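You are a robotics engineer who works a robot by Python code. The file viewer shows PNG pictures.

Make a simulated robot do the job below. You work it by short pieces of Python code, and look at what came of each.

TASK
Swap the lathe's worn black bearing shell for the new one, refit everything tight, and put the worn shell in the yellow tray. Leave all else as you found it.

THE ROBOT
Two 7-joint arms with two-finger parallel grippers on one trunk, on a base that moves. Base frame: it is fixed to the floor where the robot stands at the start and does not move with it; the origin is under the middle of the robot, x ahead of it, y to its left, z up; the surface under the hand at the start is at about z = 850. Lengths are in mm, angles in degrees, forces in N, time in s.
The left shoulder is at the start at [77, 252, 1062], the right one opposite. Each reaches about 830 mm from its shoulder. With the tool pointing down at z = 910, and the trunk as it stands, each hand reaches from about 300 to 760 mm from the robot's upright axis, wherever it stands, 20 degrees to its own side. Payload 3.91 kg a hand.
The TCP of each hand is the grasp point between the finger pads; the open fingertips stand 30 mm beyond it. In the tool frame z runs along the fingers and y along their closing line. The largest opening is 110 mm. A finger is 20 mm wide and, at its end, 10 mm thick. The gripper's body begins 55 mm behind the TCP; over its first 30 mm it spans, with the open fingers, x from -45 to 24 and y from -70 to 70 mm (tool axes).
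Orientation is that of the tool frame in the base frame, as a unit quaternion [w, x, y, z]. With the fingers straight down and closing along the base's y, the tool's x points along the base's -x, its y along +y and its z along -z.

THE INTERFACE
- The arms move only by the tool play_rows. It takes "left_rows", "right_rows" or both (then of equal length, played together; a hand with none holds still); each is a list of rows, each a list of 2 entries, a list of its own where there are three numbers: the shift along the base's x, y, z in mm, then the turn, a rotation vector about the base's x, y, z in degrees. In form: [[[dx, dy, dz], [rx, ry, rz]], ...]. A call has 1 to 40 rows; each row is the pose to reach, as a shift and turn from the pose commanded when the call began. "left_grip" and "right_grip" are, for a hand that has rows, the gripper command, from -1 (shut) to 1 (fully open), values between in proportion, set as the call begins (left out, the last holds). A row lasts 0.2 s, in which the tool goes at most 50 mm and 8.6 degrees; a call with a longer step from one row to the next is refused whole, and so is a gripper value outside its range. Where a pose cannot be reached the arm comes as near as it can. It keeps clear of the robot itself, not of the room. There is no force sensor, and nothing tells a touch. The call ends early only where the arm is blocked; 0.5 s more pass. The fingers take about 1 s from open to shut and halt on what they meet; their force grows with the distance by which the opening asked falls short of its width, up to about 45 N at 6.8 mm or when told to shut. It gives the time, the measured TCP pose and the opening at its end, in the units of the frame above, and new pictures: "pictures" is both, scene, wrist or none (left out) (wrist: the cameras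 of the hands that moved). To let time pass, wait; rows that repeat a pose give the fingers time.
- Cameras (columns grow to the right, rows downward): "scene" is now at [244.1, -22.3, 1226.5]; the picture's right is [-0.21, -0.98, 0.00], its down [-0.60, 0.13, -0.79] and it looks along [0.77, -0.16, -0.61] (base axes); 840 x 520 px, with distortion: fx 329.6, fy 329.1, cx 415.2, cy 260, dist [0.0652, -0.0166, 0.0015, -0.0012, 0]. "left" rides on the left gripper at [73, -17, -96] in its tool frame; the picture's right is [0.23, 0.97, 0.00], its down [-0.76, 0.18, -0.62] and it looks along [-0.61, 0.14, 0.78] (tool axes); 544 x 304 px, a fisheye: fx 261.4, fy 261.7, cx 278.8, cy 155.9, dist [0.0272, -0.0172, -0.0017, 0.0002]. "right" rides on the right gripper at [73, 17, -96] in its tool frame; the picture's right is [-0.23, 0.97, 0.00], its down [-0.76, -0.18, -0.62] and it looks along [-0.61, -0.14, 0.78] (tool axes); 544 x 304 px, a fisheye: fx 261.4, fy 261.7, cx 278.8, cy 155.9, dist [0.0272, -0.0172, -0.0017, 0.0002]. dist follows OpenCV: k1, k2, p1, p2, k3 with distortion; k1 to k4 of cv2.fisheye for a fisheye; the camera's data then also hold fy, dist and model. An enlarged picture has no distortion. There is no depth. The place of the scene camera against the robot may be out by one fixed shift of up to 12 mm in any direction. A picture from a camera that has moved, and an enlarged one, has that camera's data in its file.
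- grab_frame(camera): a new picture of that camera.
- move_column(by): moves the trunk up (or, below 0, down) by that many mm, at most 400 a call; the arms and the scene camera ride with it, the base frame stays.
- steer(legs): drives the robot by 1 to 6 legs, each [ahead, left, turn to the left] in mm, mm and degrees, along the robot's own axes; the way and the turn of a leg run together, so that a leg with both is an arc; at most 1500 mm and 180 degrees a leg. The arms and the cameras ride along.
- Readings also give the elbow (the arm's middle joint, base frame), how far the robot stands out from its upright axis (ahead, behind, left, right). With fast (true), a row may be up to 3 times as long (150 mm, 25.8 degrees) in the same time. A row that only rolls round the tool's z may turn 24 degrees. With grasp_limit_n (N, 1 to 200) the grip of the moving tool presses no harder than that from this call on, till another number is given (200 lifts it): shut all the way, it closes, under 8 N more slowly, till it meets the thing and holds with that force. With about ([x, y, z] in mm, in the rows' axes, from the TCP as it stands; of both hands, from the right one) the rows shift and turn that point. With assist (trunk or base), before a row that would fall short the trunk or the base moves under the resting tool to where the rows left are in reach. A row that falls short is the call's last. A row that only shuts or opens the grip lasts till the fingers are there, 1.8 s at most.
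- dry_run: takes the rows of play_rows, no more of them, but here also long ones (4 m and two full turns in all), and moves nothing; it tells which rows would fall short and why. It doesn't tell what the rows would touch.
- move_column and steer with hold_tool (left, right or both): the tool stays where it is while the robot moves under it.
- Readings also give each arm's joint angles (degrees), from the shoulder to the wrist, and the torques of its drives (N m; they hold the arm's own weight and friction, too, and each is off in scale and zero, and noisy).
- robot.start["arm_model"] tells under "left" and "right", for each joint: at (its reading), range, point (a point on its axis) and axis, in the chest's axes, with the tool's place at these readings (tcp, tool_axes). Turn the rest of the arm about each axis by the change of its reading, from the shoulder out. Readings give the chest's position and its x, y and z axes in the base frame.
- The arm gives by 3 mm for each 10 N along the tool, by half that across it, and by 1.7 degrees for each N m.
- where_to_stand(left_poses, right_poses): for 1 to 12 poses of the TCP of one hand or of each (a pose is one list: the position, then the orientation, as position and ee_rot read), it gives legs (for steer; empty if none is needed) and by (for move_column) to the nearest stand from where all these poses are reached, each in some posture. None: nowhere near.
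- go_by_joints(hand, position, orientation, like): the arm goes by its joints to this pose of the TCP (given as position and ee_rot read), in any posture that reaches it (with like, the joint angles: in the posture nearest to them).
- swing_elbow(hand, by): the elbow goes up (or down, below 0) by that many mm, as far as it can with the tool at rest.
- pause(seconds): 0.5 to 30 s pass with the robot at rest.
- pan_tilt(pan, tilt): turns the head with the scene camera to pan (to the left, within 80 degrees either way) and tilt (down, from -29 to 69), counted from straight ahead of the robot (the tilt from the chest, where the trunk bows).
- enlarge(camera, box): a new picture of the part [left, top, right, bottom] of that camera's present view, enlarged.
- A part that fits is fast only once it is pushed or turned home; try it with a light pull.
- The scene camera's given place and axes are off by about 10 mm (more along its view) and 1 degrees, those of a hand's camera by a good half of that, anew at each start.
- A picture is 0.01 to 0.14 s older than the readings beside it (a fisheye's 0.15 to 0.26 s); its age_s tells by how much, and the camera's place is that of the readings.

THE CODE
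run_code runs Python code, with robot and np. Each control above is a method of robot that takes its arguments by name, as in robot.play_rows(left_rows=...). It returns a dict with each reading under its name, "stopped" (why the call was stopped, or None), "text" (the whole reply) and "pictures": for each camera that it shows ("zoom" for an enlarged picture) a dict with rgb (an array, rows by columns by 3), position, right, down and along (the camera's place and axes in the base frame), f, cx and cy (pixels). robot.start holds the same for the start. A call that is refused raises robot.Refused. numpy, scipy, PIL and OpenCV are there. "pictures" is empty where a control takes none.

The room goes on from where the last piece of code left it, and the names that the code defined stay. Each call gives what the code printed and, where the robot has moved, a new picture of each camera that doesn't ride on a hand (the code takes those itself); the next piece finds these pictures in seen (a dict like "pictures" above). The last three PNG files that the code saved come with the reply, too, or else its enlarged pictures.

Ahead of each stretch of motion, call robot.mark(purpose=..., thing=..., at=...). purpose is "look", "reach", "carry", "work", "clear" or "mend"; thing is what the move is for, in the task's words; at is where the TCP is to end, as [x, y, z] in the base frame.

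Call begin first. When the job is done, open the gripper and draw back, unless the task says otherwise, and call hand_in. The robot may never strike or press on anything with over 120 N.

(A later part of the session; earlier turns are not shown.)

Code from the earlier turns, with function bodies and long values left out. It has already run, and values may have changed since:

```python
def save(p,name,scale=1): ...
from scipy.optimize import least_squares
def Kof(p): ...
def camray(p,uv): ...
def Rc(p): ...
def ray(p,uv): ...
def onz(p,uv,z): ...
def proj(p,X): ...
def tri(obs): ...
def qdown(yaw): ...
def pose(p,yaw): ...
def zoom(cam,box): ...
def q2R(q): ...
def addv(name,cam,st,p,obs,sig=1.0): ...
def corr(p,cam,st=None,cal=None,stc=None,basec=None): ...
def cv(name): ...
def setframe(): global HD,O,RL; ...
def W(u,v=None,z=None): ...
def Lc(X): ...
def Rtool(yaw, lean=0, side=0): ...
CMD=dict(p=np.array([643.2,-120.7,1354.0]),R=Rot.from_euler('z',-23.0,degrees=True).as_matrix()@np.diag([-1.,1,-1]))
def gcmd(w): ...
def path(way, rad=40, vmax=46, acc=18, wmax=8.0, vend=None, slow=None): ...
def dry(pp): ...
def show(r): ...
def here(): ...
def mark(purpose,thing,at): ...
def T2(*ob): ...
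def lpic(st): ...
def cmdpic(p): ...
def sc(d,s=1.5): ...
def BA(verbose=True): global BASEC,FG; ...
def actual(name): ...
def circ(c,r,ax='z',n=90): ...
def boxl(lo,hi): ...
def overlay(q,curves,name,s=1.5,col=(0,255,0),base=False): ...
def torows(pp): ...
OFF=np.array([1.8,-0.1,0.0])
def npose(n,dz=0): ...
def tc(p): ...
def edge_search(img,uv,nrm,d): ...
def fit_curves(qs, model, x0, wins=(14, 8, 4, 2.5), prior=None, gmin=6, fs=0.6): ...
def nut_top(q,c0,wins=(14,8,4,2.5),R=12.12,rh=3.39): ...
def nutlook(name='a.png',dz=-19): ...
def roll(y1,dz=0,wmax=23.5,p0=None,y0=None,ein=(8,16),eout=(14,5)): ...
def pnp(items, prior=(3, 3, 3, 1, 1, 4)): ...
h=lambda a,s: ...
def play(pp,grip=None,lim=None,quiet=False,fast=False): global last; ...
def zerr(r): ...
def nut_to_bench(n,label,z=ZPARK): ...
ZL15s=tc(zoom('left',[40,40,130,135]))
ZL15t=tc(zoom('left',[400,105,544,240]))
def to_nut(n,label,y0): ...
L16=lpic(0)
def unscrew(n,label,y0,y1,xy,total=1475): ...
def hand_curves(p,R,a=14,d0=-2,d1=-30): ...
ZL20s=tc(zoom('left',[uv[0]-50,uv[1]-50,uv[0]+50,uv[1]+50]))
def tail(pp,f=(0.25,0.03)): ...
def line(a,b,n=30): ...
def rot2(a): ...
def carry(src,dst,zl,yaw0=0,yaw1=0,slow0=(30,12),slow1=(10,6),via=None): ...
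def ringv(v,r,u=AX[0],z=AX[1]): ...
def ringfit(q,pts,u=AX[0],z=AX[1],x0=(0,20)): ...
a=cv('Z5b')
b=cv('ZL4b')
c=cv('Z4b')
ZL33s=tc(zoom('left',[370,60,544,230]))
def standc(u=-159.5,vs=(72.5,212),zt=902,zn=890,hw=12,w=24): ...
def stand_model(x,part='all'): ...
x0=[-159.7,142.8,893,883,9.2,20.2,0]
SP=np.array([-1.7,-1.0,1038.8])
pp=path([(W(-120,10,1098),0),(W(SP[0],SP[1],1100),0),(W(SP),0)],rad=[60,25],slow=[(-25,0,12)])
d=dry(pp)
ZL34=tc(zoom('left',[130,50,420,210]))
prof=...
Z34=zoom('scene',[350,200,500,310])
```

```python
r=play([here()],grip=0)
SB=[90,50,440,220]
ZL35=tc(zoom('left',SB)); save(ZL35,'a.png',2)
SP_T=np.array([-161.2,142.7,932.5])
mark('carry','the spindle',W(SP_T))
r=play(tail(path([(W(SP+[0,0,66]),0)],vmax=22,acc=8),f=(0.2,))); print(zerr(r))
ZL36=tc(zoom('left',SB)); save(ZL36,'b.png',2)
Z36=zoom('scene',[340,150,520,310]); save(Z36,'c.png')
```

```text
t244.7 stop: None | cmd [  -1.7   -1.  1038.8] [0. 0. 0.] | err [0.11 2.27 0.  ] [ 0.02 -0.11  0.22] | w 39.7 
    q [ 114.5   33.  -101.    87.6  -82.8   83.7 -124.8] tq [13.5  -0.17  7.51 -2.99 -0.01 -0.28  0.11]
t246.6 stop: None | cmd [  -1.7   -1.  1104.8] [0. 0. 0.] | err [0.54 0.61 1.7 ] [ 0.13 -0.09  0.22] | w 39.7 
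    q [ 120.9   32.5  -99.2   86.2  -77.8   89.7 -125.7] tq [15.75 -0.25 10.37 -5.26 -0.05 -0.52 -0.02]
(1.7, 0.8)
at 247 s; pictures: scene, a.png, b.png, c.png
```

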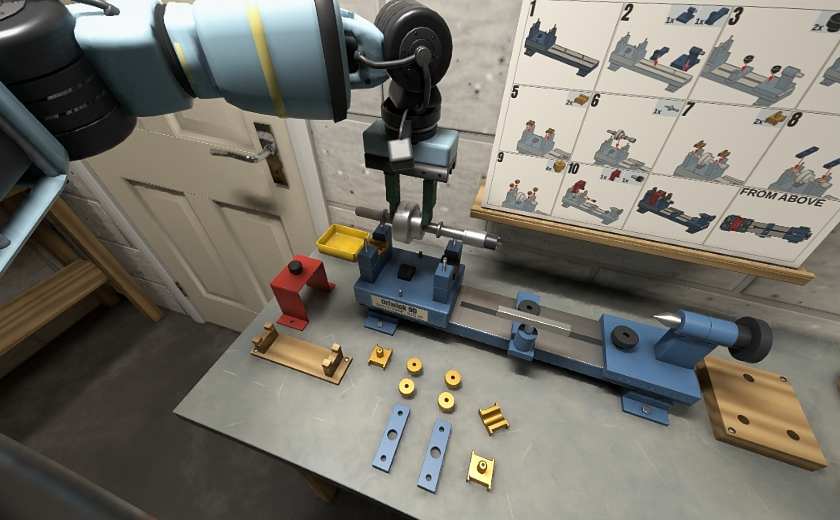

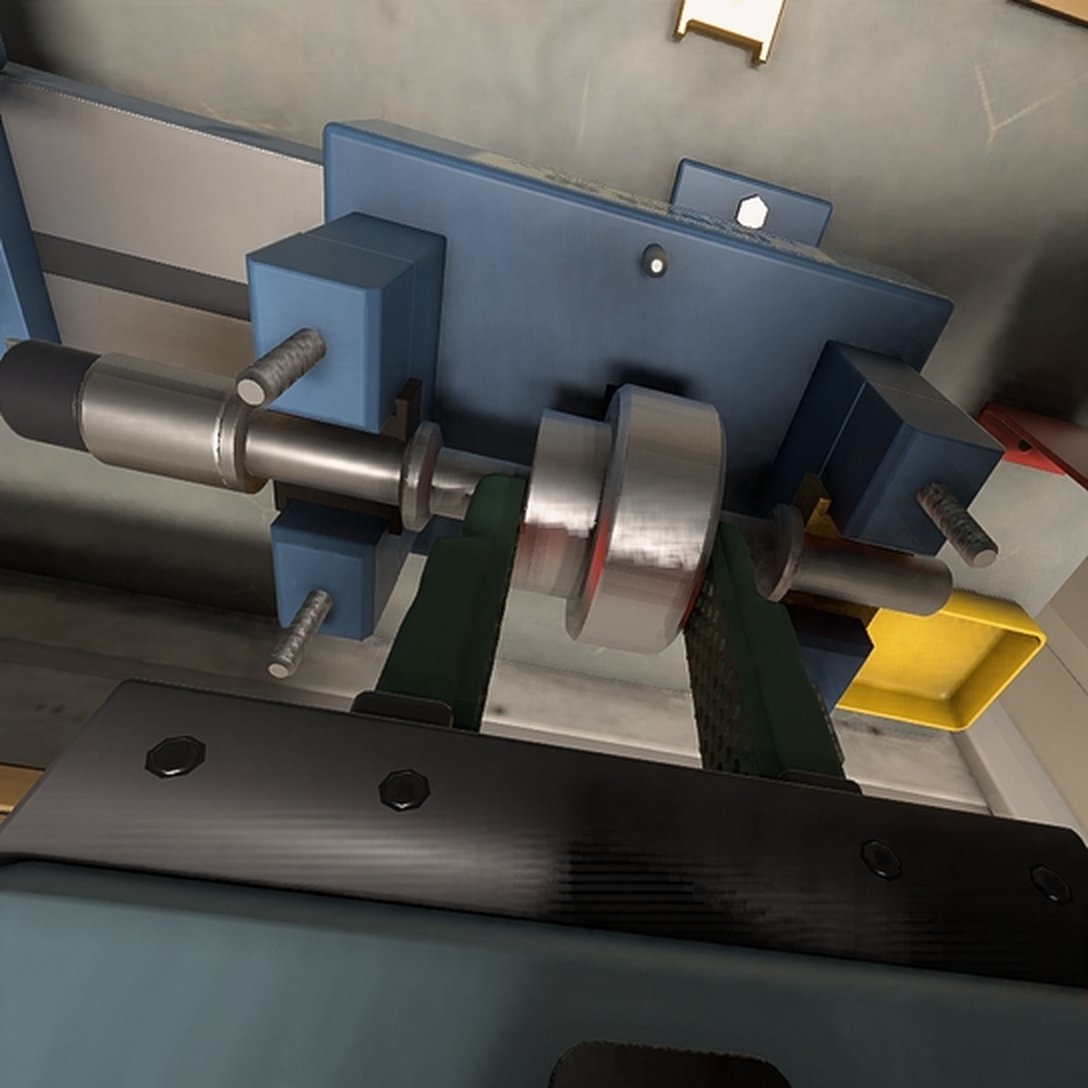

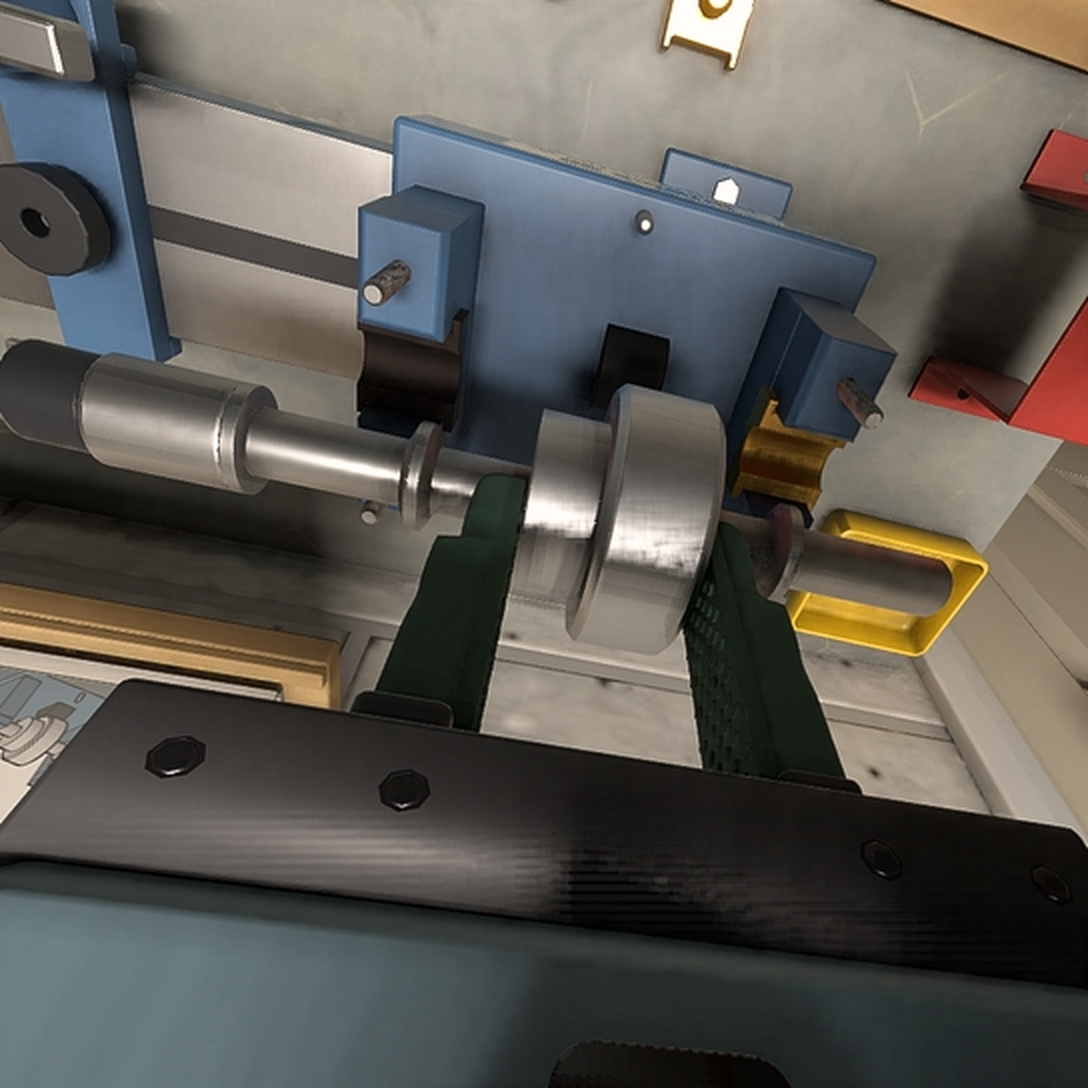

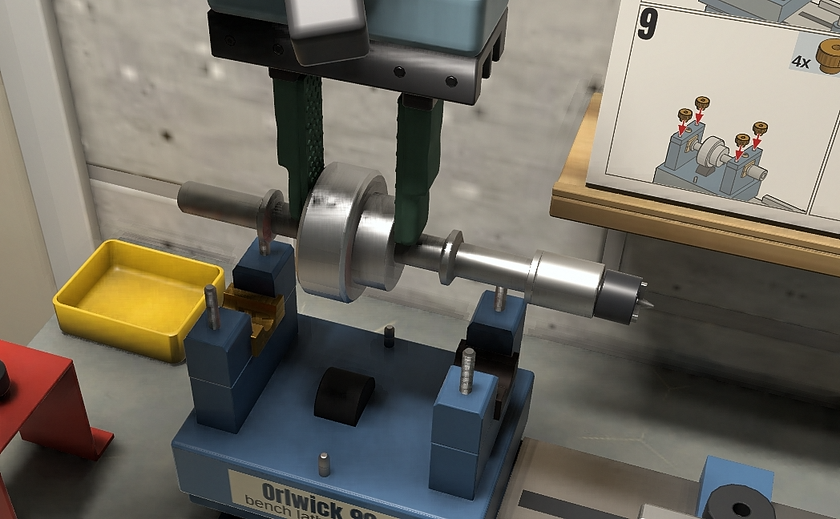

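```python
pp=tail(path([(W(-120,15,1103),0),(W(-161.2,142.7,1050),0),(W(SP_T+[0,0,17]),0)],rad=[50,50],vmax=38,acc=10,slow=[(-20,0,10)]))
d=dry(pp); assert d.startswith('every'),d
r=play(pp); print(zerr(r))
ZL37=tc(zoom('left',SB)); 
x0=[-161.2,142.8,895,885,9.2,20.2,0]
overlay(ZL37,stand_model(x0),'a.png',2.2)
Z37=zoom('scene',[240,290,420,400]); save(Z37,'b.png')
```

```text
t250.1 stop: None | cmd [-161.2  142.7  949.5] [0. 0. 0.] | err [1.37 0.5  0.  ] [0.11 0.02 0.22] | w 39.7 
    q [ 110.9   68.5 -111.   124.6  -98.4   75.4 -121.4] tq [ 9.87  0.63  9.46 -0.47  0.25 -0.4   0.  ]
(0.0, 0.6)
at 250 s; pictures: scene, a.png, b.png
```

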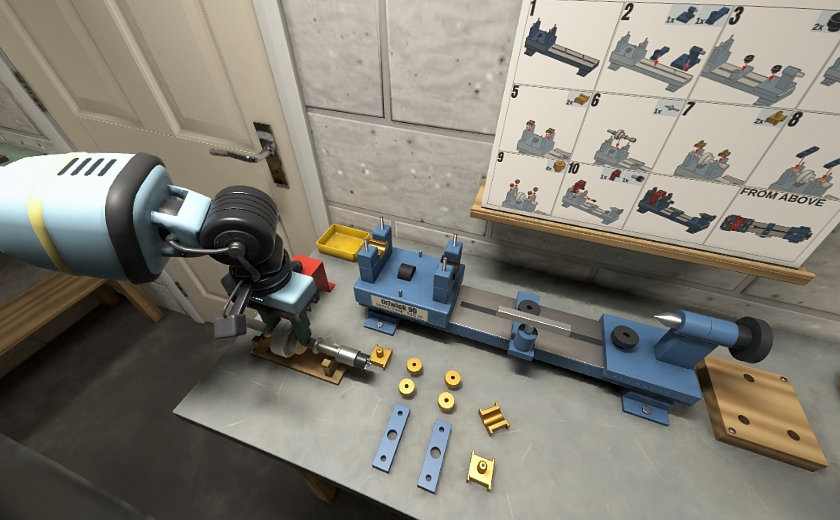

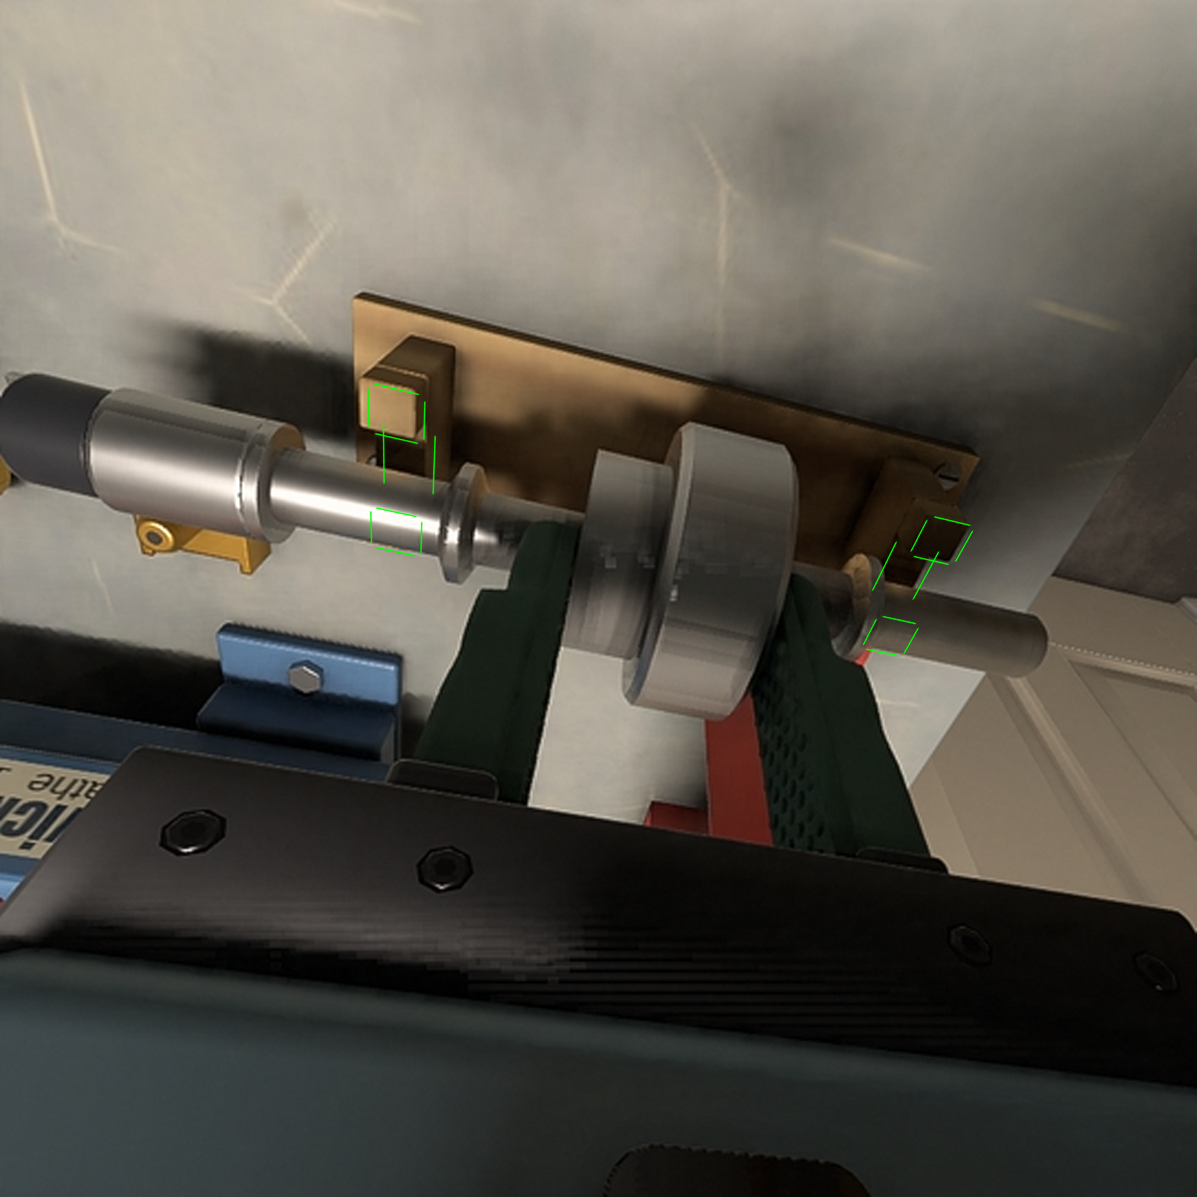

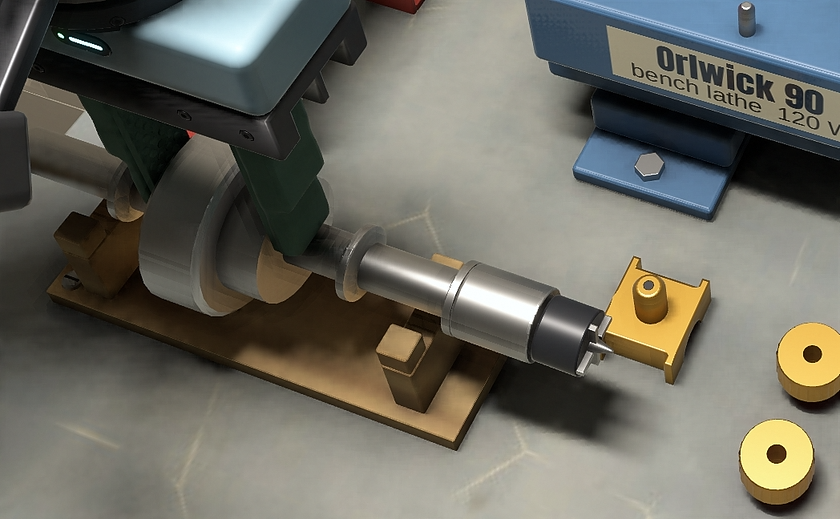

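```python
SP_T=np.array([-161.5,141.8,931.5])
r=play(path([(W(SP_T+[0,0,12]),0),(W(SP_T),0)],rad=3,vmax=6,acc=5)); print(zerr(r))
ZL38=tc(zoom('left',SB)); save(ZL38,'a.png',2)
Z38=zoom('scene',[240,290,420,400]); save(Z38,'b.png')
```

```text
t251.2 stop: None | cmd [-161.5  141.8  931.5] [0. 0. 0.] | err [1.24 0.58 1.3 ] [-0.11 -0.02  0.33] | w 39.7 
    q [ 108.8   67.8 -111.5  123.7 -100.2   73.4 -121.1] tq [ 8.47  0.27  8.05 -0.18 -0.3  -0.72  0.13]
(1.3, 1.3)
at 251 s; pictures: scene, a.png, b.png
```

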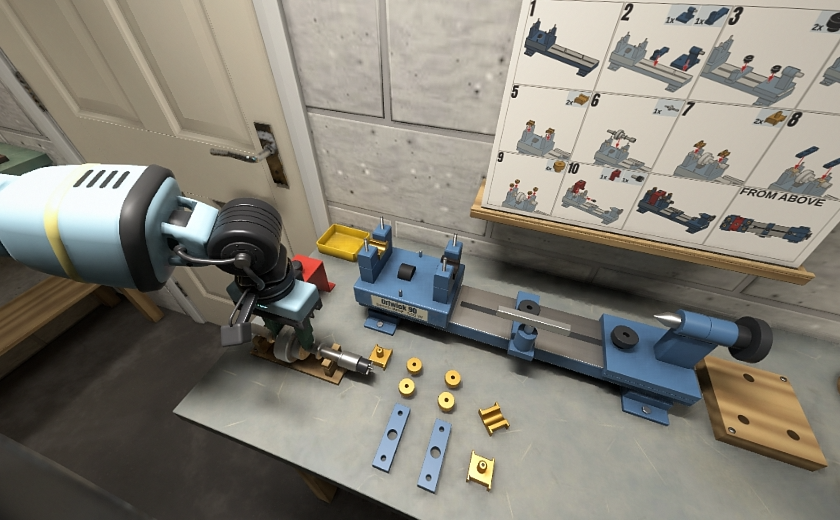

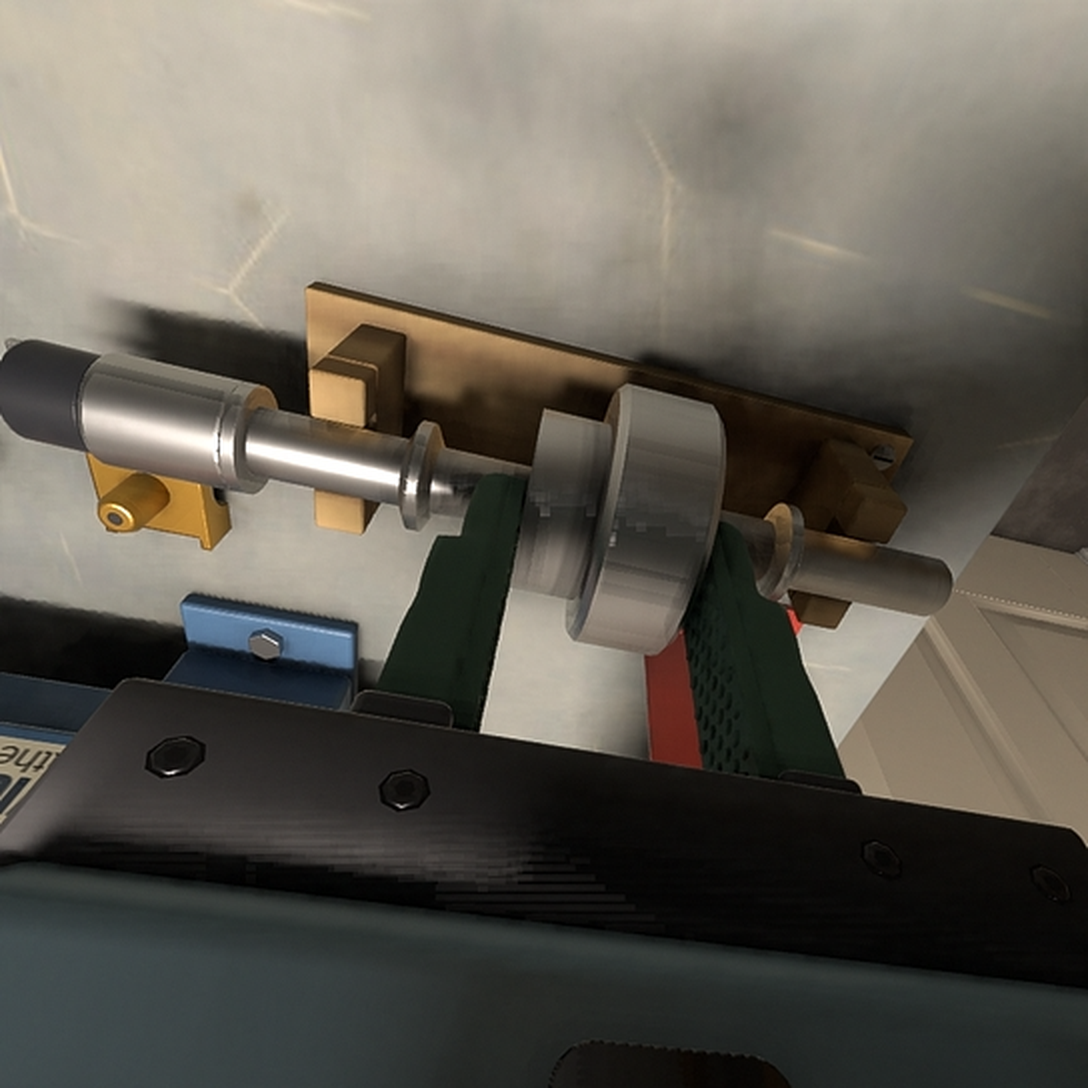

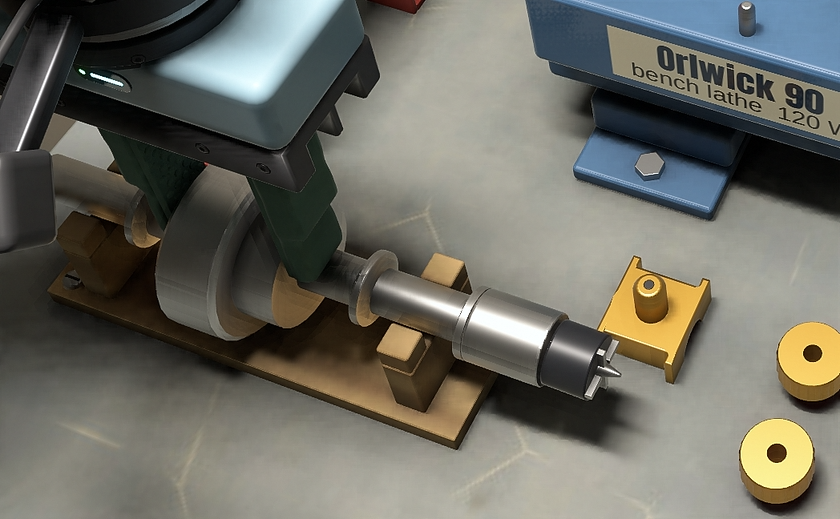

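```python
mark('clear','the spindle',CMD['p']+[0,0,50])
r=play([here()],grip=53)
ZL39=tc(zoom('left',SB)); save(ZL39,'c.png',1.5)
q=corr(L16,'left'); print('tray',Lc(onz(q,h([[729,118],[880,93],[885,216],[750,240]],2),880)))
print(T2((corr(Z36,'scene'),[52,298]),(q,h([880,93],2))),T2((corr(Z36,'scene'),[110,238]),(q,h([885,216],2))))
WS=np.array([-1.7,-65.7,1015.0])
mark('reach','the worn shell',W(WS))
pp=tail(path([(W(-161,140,1020),0),(W(-110,10,1095),0),(W(WS[0],WS[1],1097),0),(W(WS),0)],rad=[40,60,25],slow=[(-35,0,13)]))
d=dry(pp); assert d.startswith('every'),d
r=play(pp,grip=48)
ZL40=tc(zoom('left',[200,50,360,210])); save(ZL40,'a.png',1.8)
Z40=zoom('scene',[400,200,500,310]); save(Z40,'b.png')
for ln in (5,10,15,20):
    print(ln,dry([np.r_[W(WS[0],WS[1],1090),0,0,0],np.r_[W(100,205,1060),0,ln,0],np.r_[W(110,207,885),0,ln,0]]))
```

```text
t251.8 stop: None | cmd [-161.5  141.8  931.5] [0. 0. 0.] | err [0.91 0.88 0.8 ] [-0.11 -0.02  0.33] | w 53.8 
    q [ 108.6   67.7 -111.6  123.6 -100.3   73.3 -121.1] tq [ 7.61  0.7   6.42 -0.6  -0.04 -0.39  0.07]
tray [[ 67.97 156.4  880.  ]
 [ 71.96 257.43 880.  ]
 [162.56 260.56 880.  ]
 [154.94 157.81 880.  ]]
(array([ 63.28, 243.58, 901.99]), [array([-1.7, -0.4]), array([-0.8,  0.4])]) (array([172.64, 267.65, 866.51]), [array([-1.2, -0. ]), array([-0.5,  0.3])])
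t255.2 stop: None | cmd [  -1.7  -65.7 1015. ] [0. 0. 0.] | err [ 0.61 -0.24 -2.2 ] [-0.11 -0.02  0.33] | w 47.5 
    q [ 112.2   23.8 -101.6   83.3  -83.5   81.4 -119.8] tq [13.43  0.75  7.8  -3.29 -0.03 -0.39  0.07]
5 every row is in reach
10 every row is in reach
15 every row is in reach
20 every row is in reach
at 255 s; pictures: scene, c.png, a.png, b.png
```

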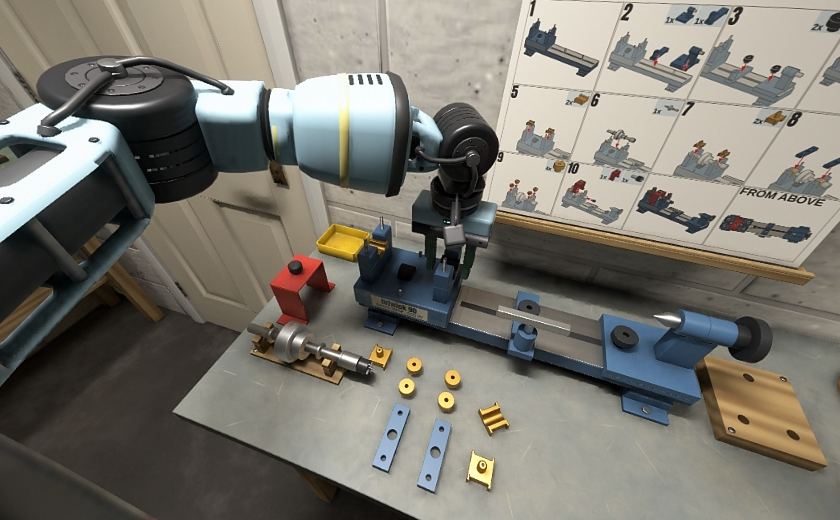

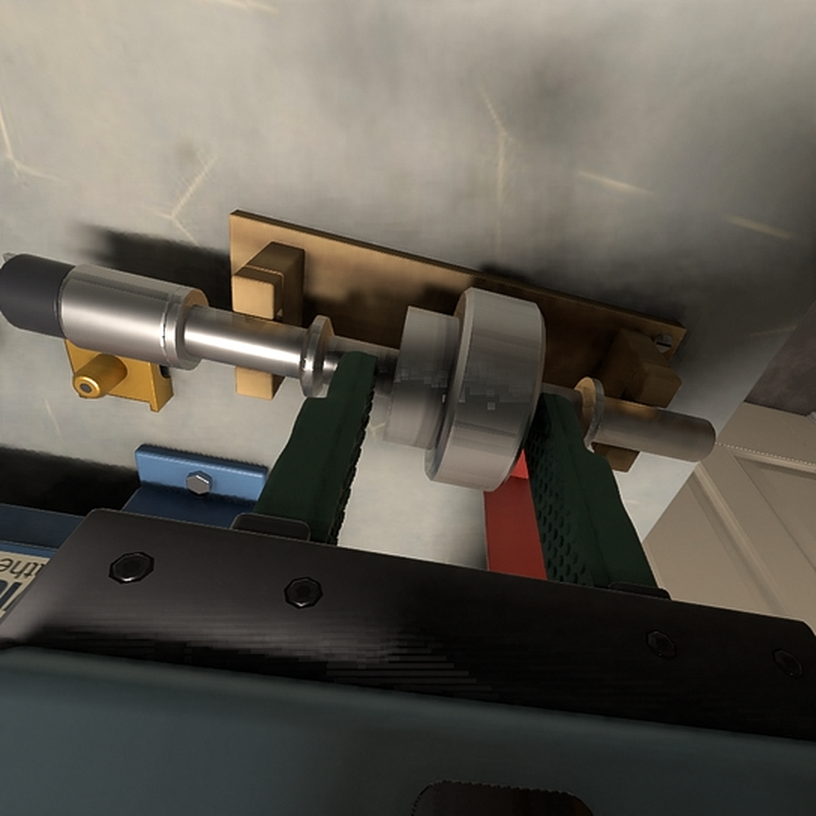

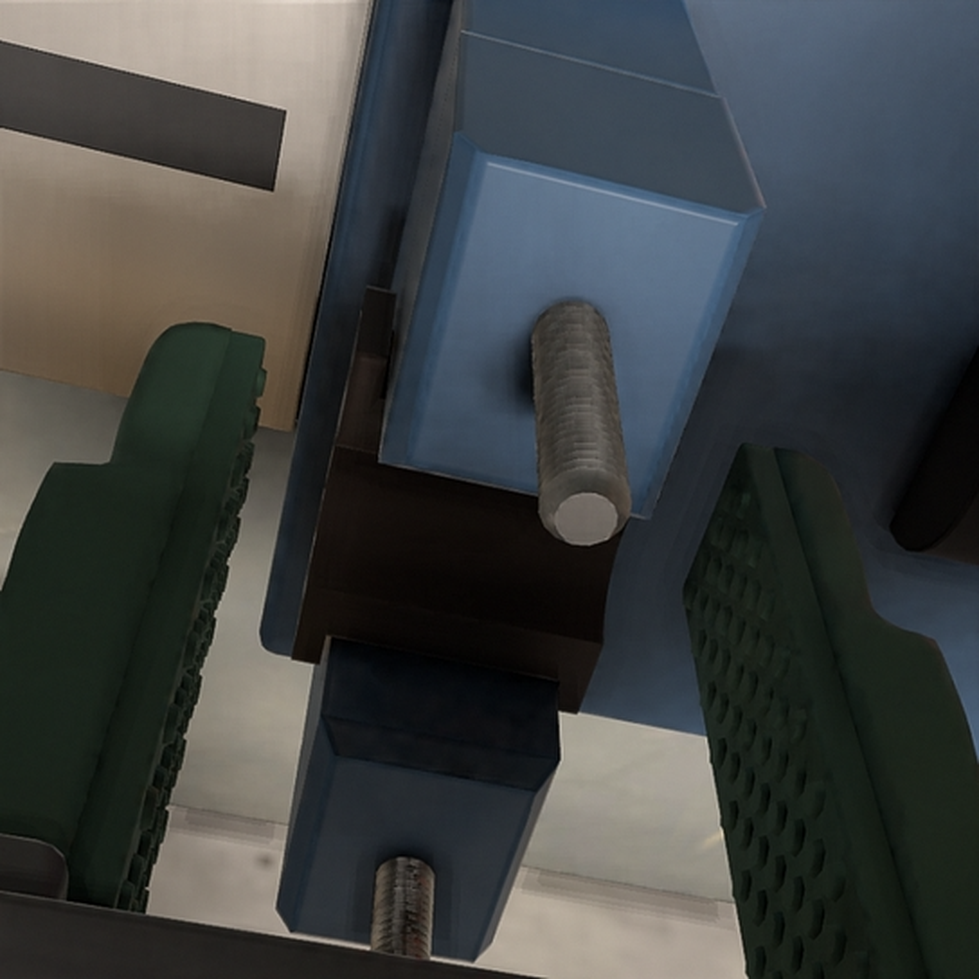

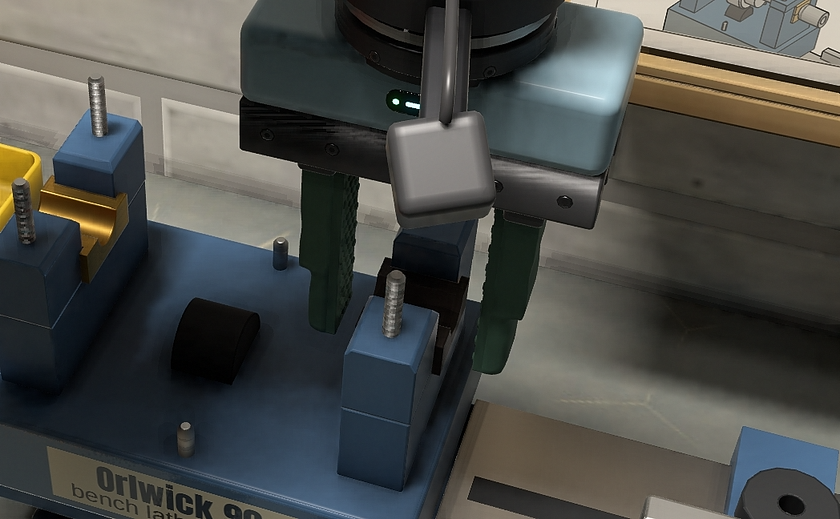

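```python
r=play([here()],grip=0)
ZL41=tc(zoom('left',[200,50,360,210])); save(ZL41,'a.png',1.5)
assert 26<r['left_grip_width']<32
TR=np.array([109,208,886.0])
mark('carry','the worn shell',W(TR))
pp=tail(path([(W(WS[0],WS[1],1095),0),(W(75,190,1090),[0,6]),(W(TR+[0,0,70]),[0,6]),(W(TR+[0,0,14]),[0,6])],rad=[18,60,30],slow=[(0,30,10),(-15,0,12)]),f=(0.2,))
d=dry(pp); assert d.startswith('every'),d
r=play(pp)
ZL42=tc(zoom('left',[150,30,410,220])); save(ZL42,'b.png',1.5)
Z42=zoom('scene',[260,160,420,290]); save(Z42,'c.png')
```

```text
t256.0 stop: None | cmd [  -1.7  -65.7 1015. ] [0. 0. 0.] | err [ 0.66 -0.11 -2.1 ] [-0.11 -0.02  0.33] | w 30.6 
    q [ 112.2   23.8 -101.6   83.3  -83.5   81.4 -119.8] tq [13.29  0.55  7.59 -2.68  0.09 -0.33  0.04]
t259.9 stop: None | cmd [109. 208. 900.] [0. 6. 0.] | err [1.26 0.48 0.8 ] [-0.13 -0.09  0.05] | w 30.6 
    q [  98.6   34.7 -101.2   45.6  -84.9   68.1 -167.6] tq [14.49  3.    5.66 -3.2  -0.05 -0.53  0.05]
at 260 s; pictures: scene, a.png, b.png, c.png
```

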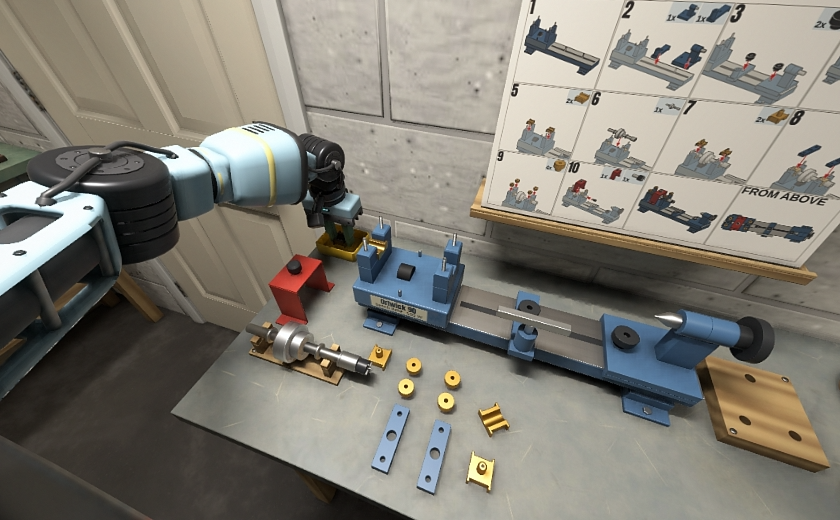

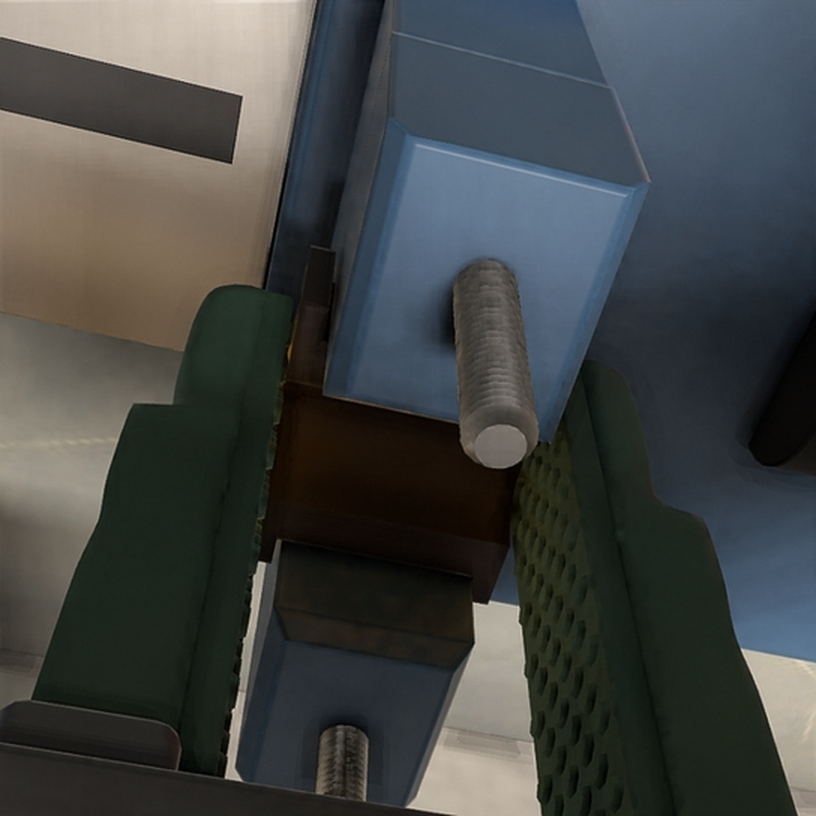

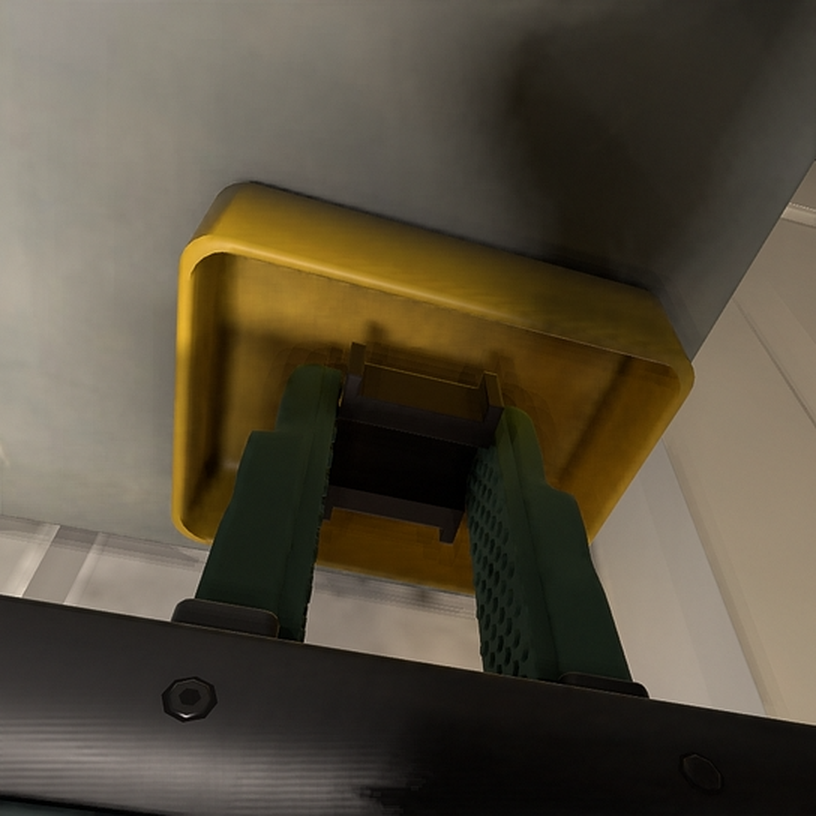

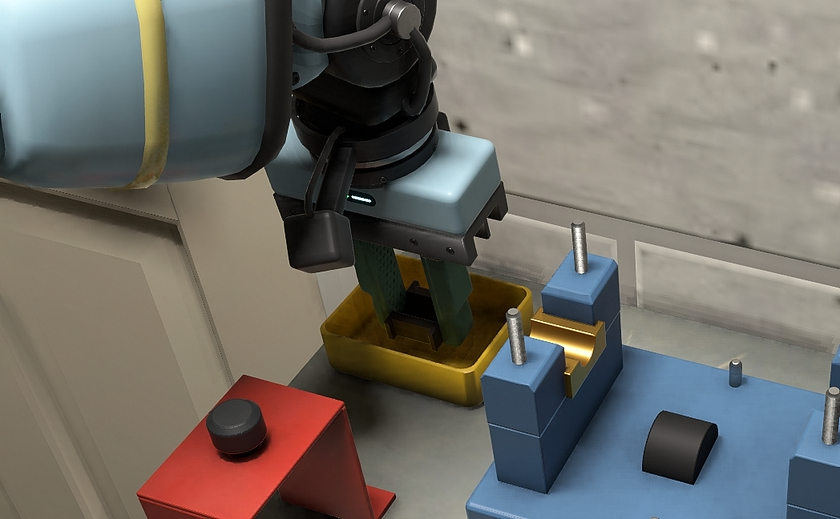

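```python
r=play(path([(W(TR+[0,0,-0.5]),[0,6])],vmax=8,acc=6)); print(zerr(r))
mark('clear','the worn shell',CMD['p']+[0,0,50])
r=play([here()],grip=48)
ZL43=tc(zoom('left',[150,30,410,220])); save(ZL43,'c.png',1.3)
def shell_pts(x,hw=18,hl=15.3,H=15):
    u,v,z,a=x[:4]
    return np.array([[-hw,-hl,0],[hw,-hl,0],[-hw,hl,0],[hw,hl,0],[-hw,hl,-H],[hw,hl,-H],[-hw,-hl,-H]])@rot2(a).T+[u,v,z]
uv=h([[148,395],[451,697],[411,235],[698,578],[477,179]],1.5)
uv15=h([[195,447],[484,673],[341,324],[625,585],[437,296],[689,541]],1.5)
def res(x):
    P=shell_pts(x,*x[4:7])
    return np.r_[(proj(ZL20s,W(P[:5]))-uv).ravel(),0.5*(proj(ZL15s,W(P[:6]))-uv15).ravel(),(x[2]-x[6]-849.8)*3]
s=least_squares(res,[-155,-188,865,40,18,15.3,15]); print(s.x,np.round(s.fun,1)); NS=s.x.copy()
def shell_curves(x,hw=18,hl=15.3,H=15,bw=14,ft=3,rb=8.2,full=True):
    u,v,z,a=x[:4]; E=[]
    for s_ in (-1,1):
        c=[[s_*rb,-hl],[s_*hw,-hl],[s_*hw,-hl+ft],[s_*bw,-hl+ft],[s_*bw,hl-ft],[s_*hw,hl-ft],[s_*hw,hl],[s_*rb,hl],[s_*rb,-hl]]
        E+=[line(c[i]+[0],c[i+1]+[0],8) for i in range(8)]
    if full:
        for s_ in (-1,1):
            for t_ in (-1,1): E+=[line([s_*hw,t_*hl,0],[s_*hw,t_*hl,-H],8)]
        for t_ in (-1,1): E+=[line([-hw,t_*hl,-H],[hw,t_*hl,-H],8)]
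    return [e@rot2(a).T+[u,v,z] for e in E]
overlay(ZL20s,shell_curves(NS,*NS[4:7]),'a.png',1.5)
overlay(ZL41,shell_curves([-1.6,-65.8,998.9,0],*NS[4:7]),'b.png',1.5)
```

```text
t260.7 stop: None | cmd [109.  208.  885.5] [0. 6. 0.] | err [ 0.7   0.26 -0.7 ] [-0.13 -0.09  0.05] | w 30.6 
    q [  96.9   33.8 -101.1   44.   -84.9   66.8 -168.2] tq [14.99  2.86  5.75 -2.97 -0.11 -0.54  0.07]
(-0.7, -0.5)
t261.3 stop: None | cmd [109.  208.  885.5] [0. 6. 0.] | err [ 0.61  0.76 -0.4 ] [-0.26 -0.    0.05] | w 48.3 
    q [  96.9   33.9 -101.1   44.   -84.9   66.8 -168.3] tq [14.25  1.9   5.24 -3.64 -0.01 -0.38  0.09]
[-153.77 -189.03  863.97   40.36   18.17   15.54   13.95] [-0.2  0.1 -0.1  0.6 -0.1  0.4 -0.7  0.2  0.1  0.4  0.6 -1.1  0.5 -0.4  0.  -0.9  0.9 -1.   0.2 -1.   0.5 -0.9  0.7]
at 261 s; pictures: scene, c.png, a.png, b.png
```

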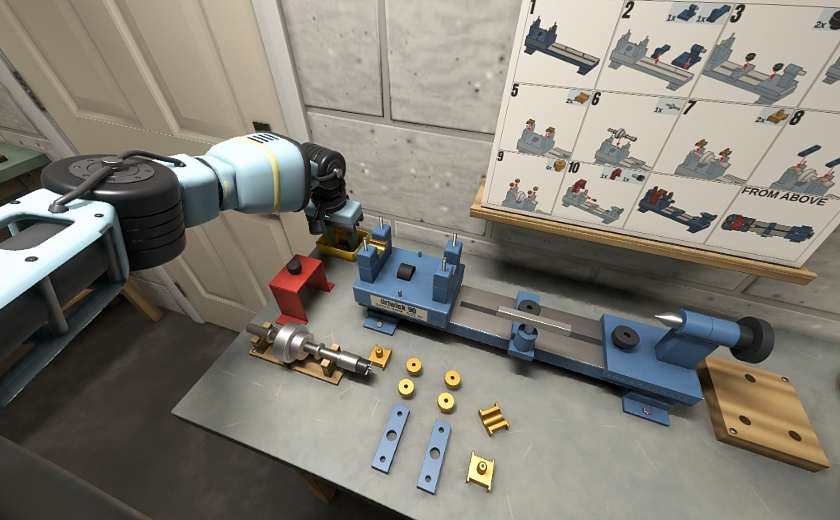

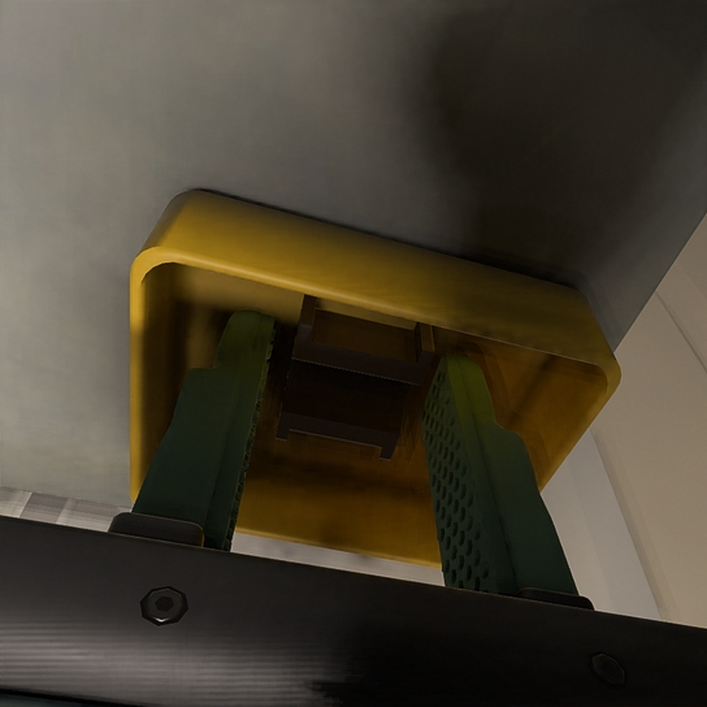

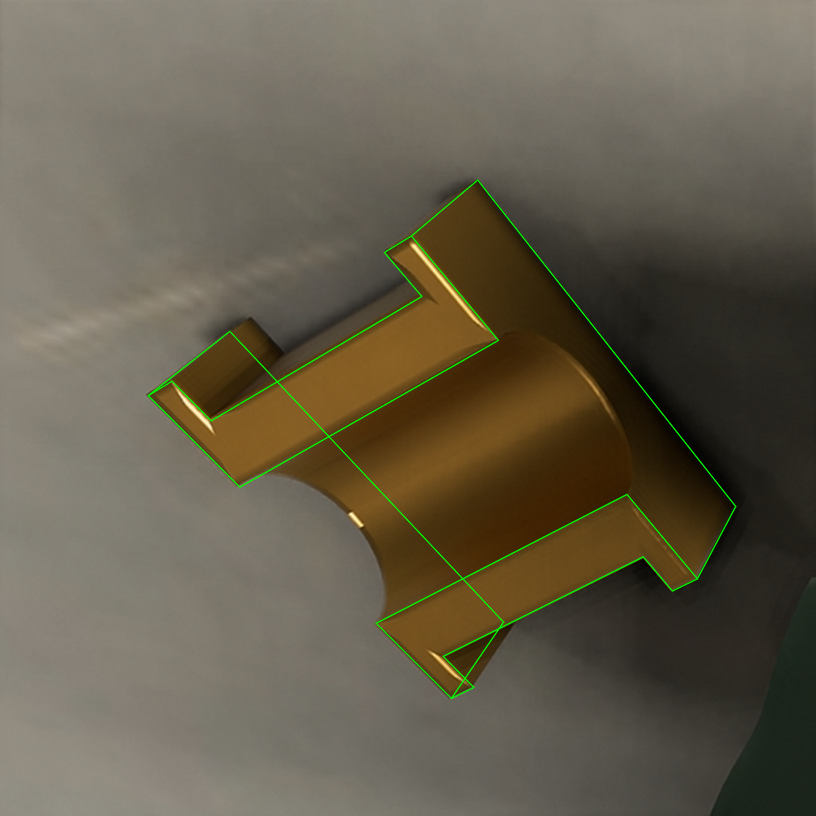

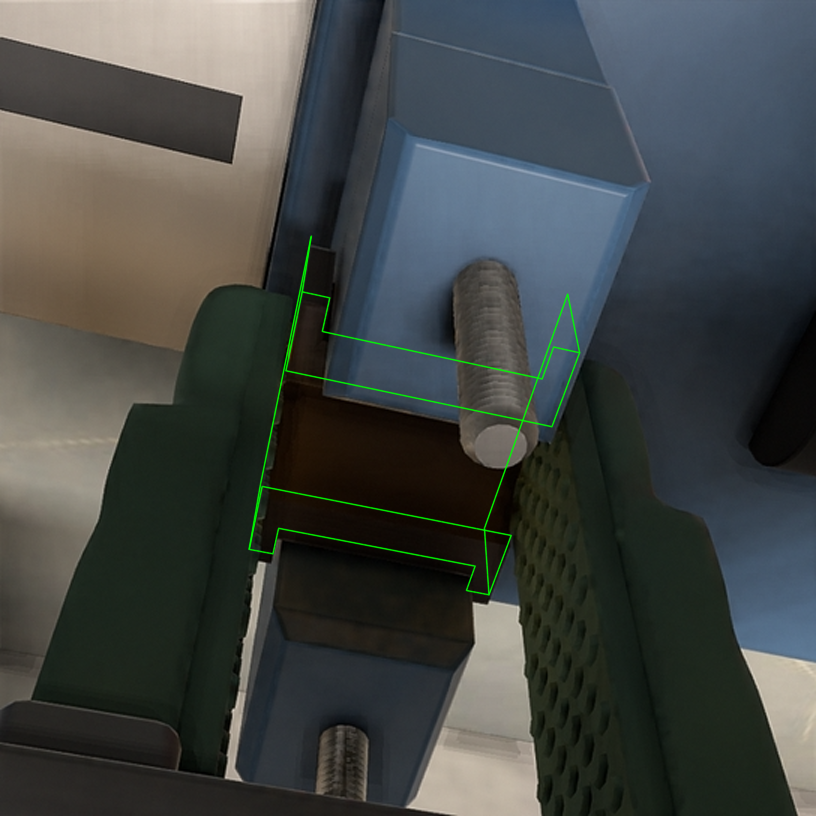

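```python
NSP=np.array([-153.8,-189.0,882.0])
mark('reach','the new shell',W(NSP))
pp=tail(path([(W(100,206,1010),[0,6]),(W(45,150,1102),[0,2]),(W(-85,-70,1100),[20,0]),(W(-153.8,-189,1010),[40.4,0]),(W(NSP),[40.4,0])],rad=[40,40,60,50],slow=[(0,25,20),(-22,0,10)]))
d=dry(pp); assert d.startswith('every'),d
r=play(pp); print(zerr(r))
ZL44=tc(zoom('left',[200,50,360,210]))
def shell_fit(q,x0,wins=(10,6,4,2.5),full=False):
    return fit_curves([q],lambda x:[e[1:-1] for e in shell_curves(x,18.1,15.5,14,full=full)],x0,wins,prior=[5,5,5,5])
x,e=shell_fit(ZL44,NS[:4]); print(x,e,x[:3]-Lc(CMD['p']))
overlay(ZL44,shell_curves(x,18.1,15.5,14),'a.png',1.8)
```

```text
t266.3 stop: None | cmd [-153.8 -189.   882. ] [40.4  0.   0. ] | err [ 1.46  1.25 -0.2 ] [ 0.02 -0.26  0.02] | w 48.3 
    q [ 104.5    7.7 -113.9   98.7  -96.1   66.5  -45.4] tq [11.24  0.5   7.37 -1.7  -0.07 -0.43  0.09]
(-0.2, 0.5)
[-153.49 -188.97  863.41   40.18] (0.28, 0.93, 100) [  0.31   0.03 -18.59]
at 266 s; pictures: scene, a.png
```

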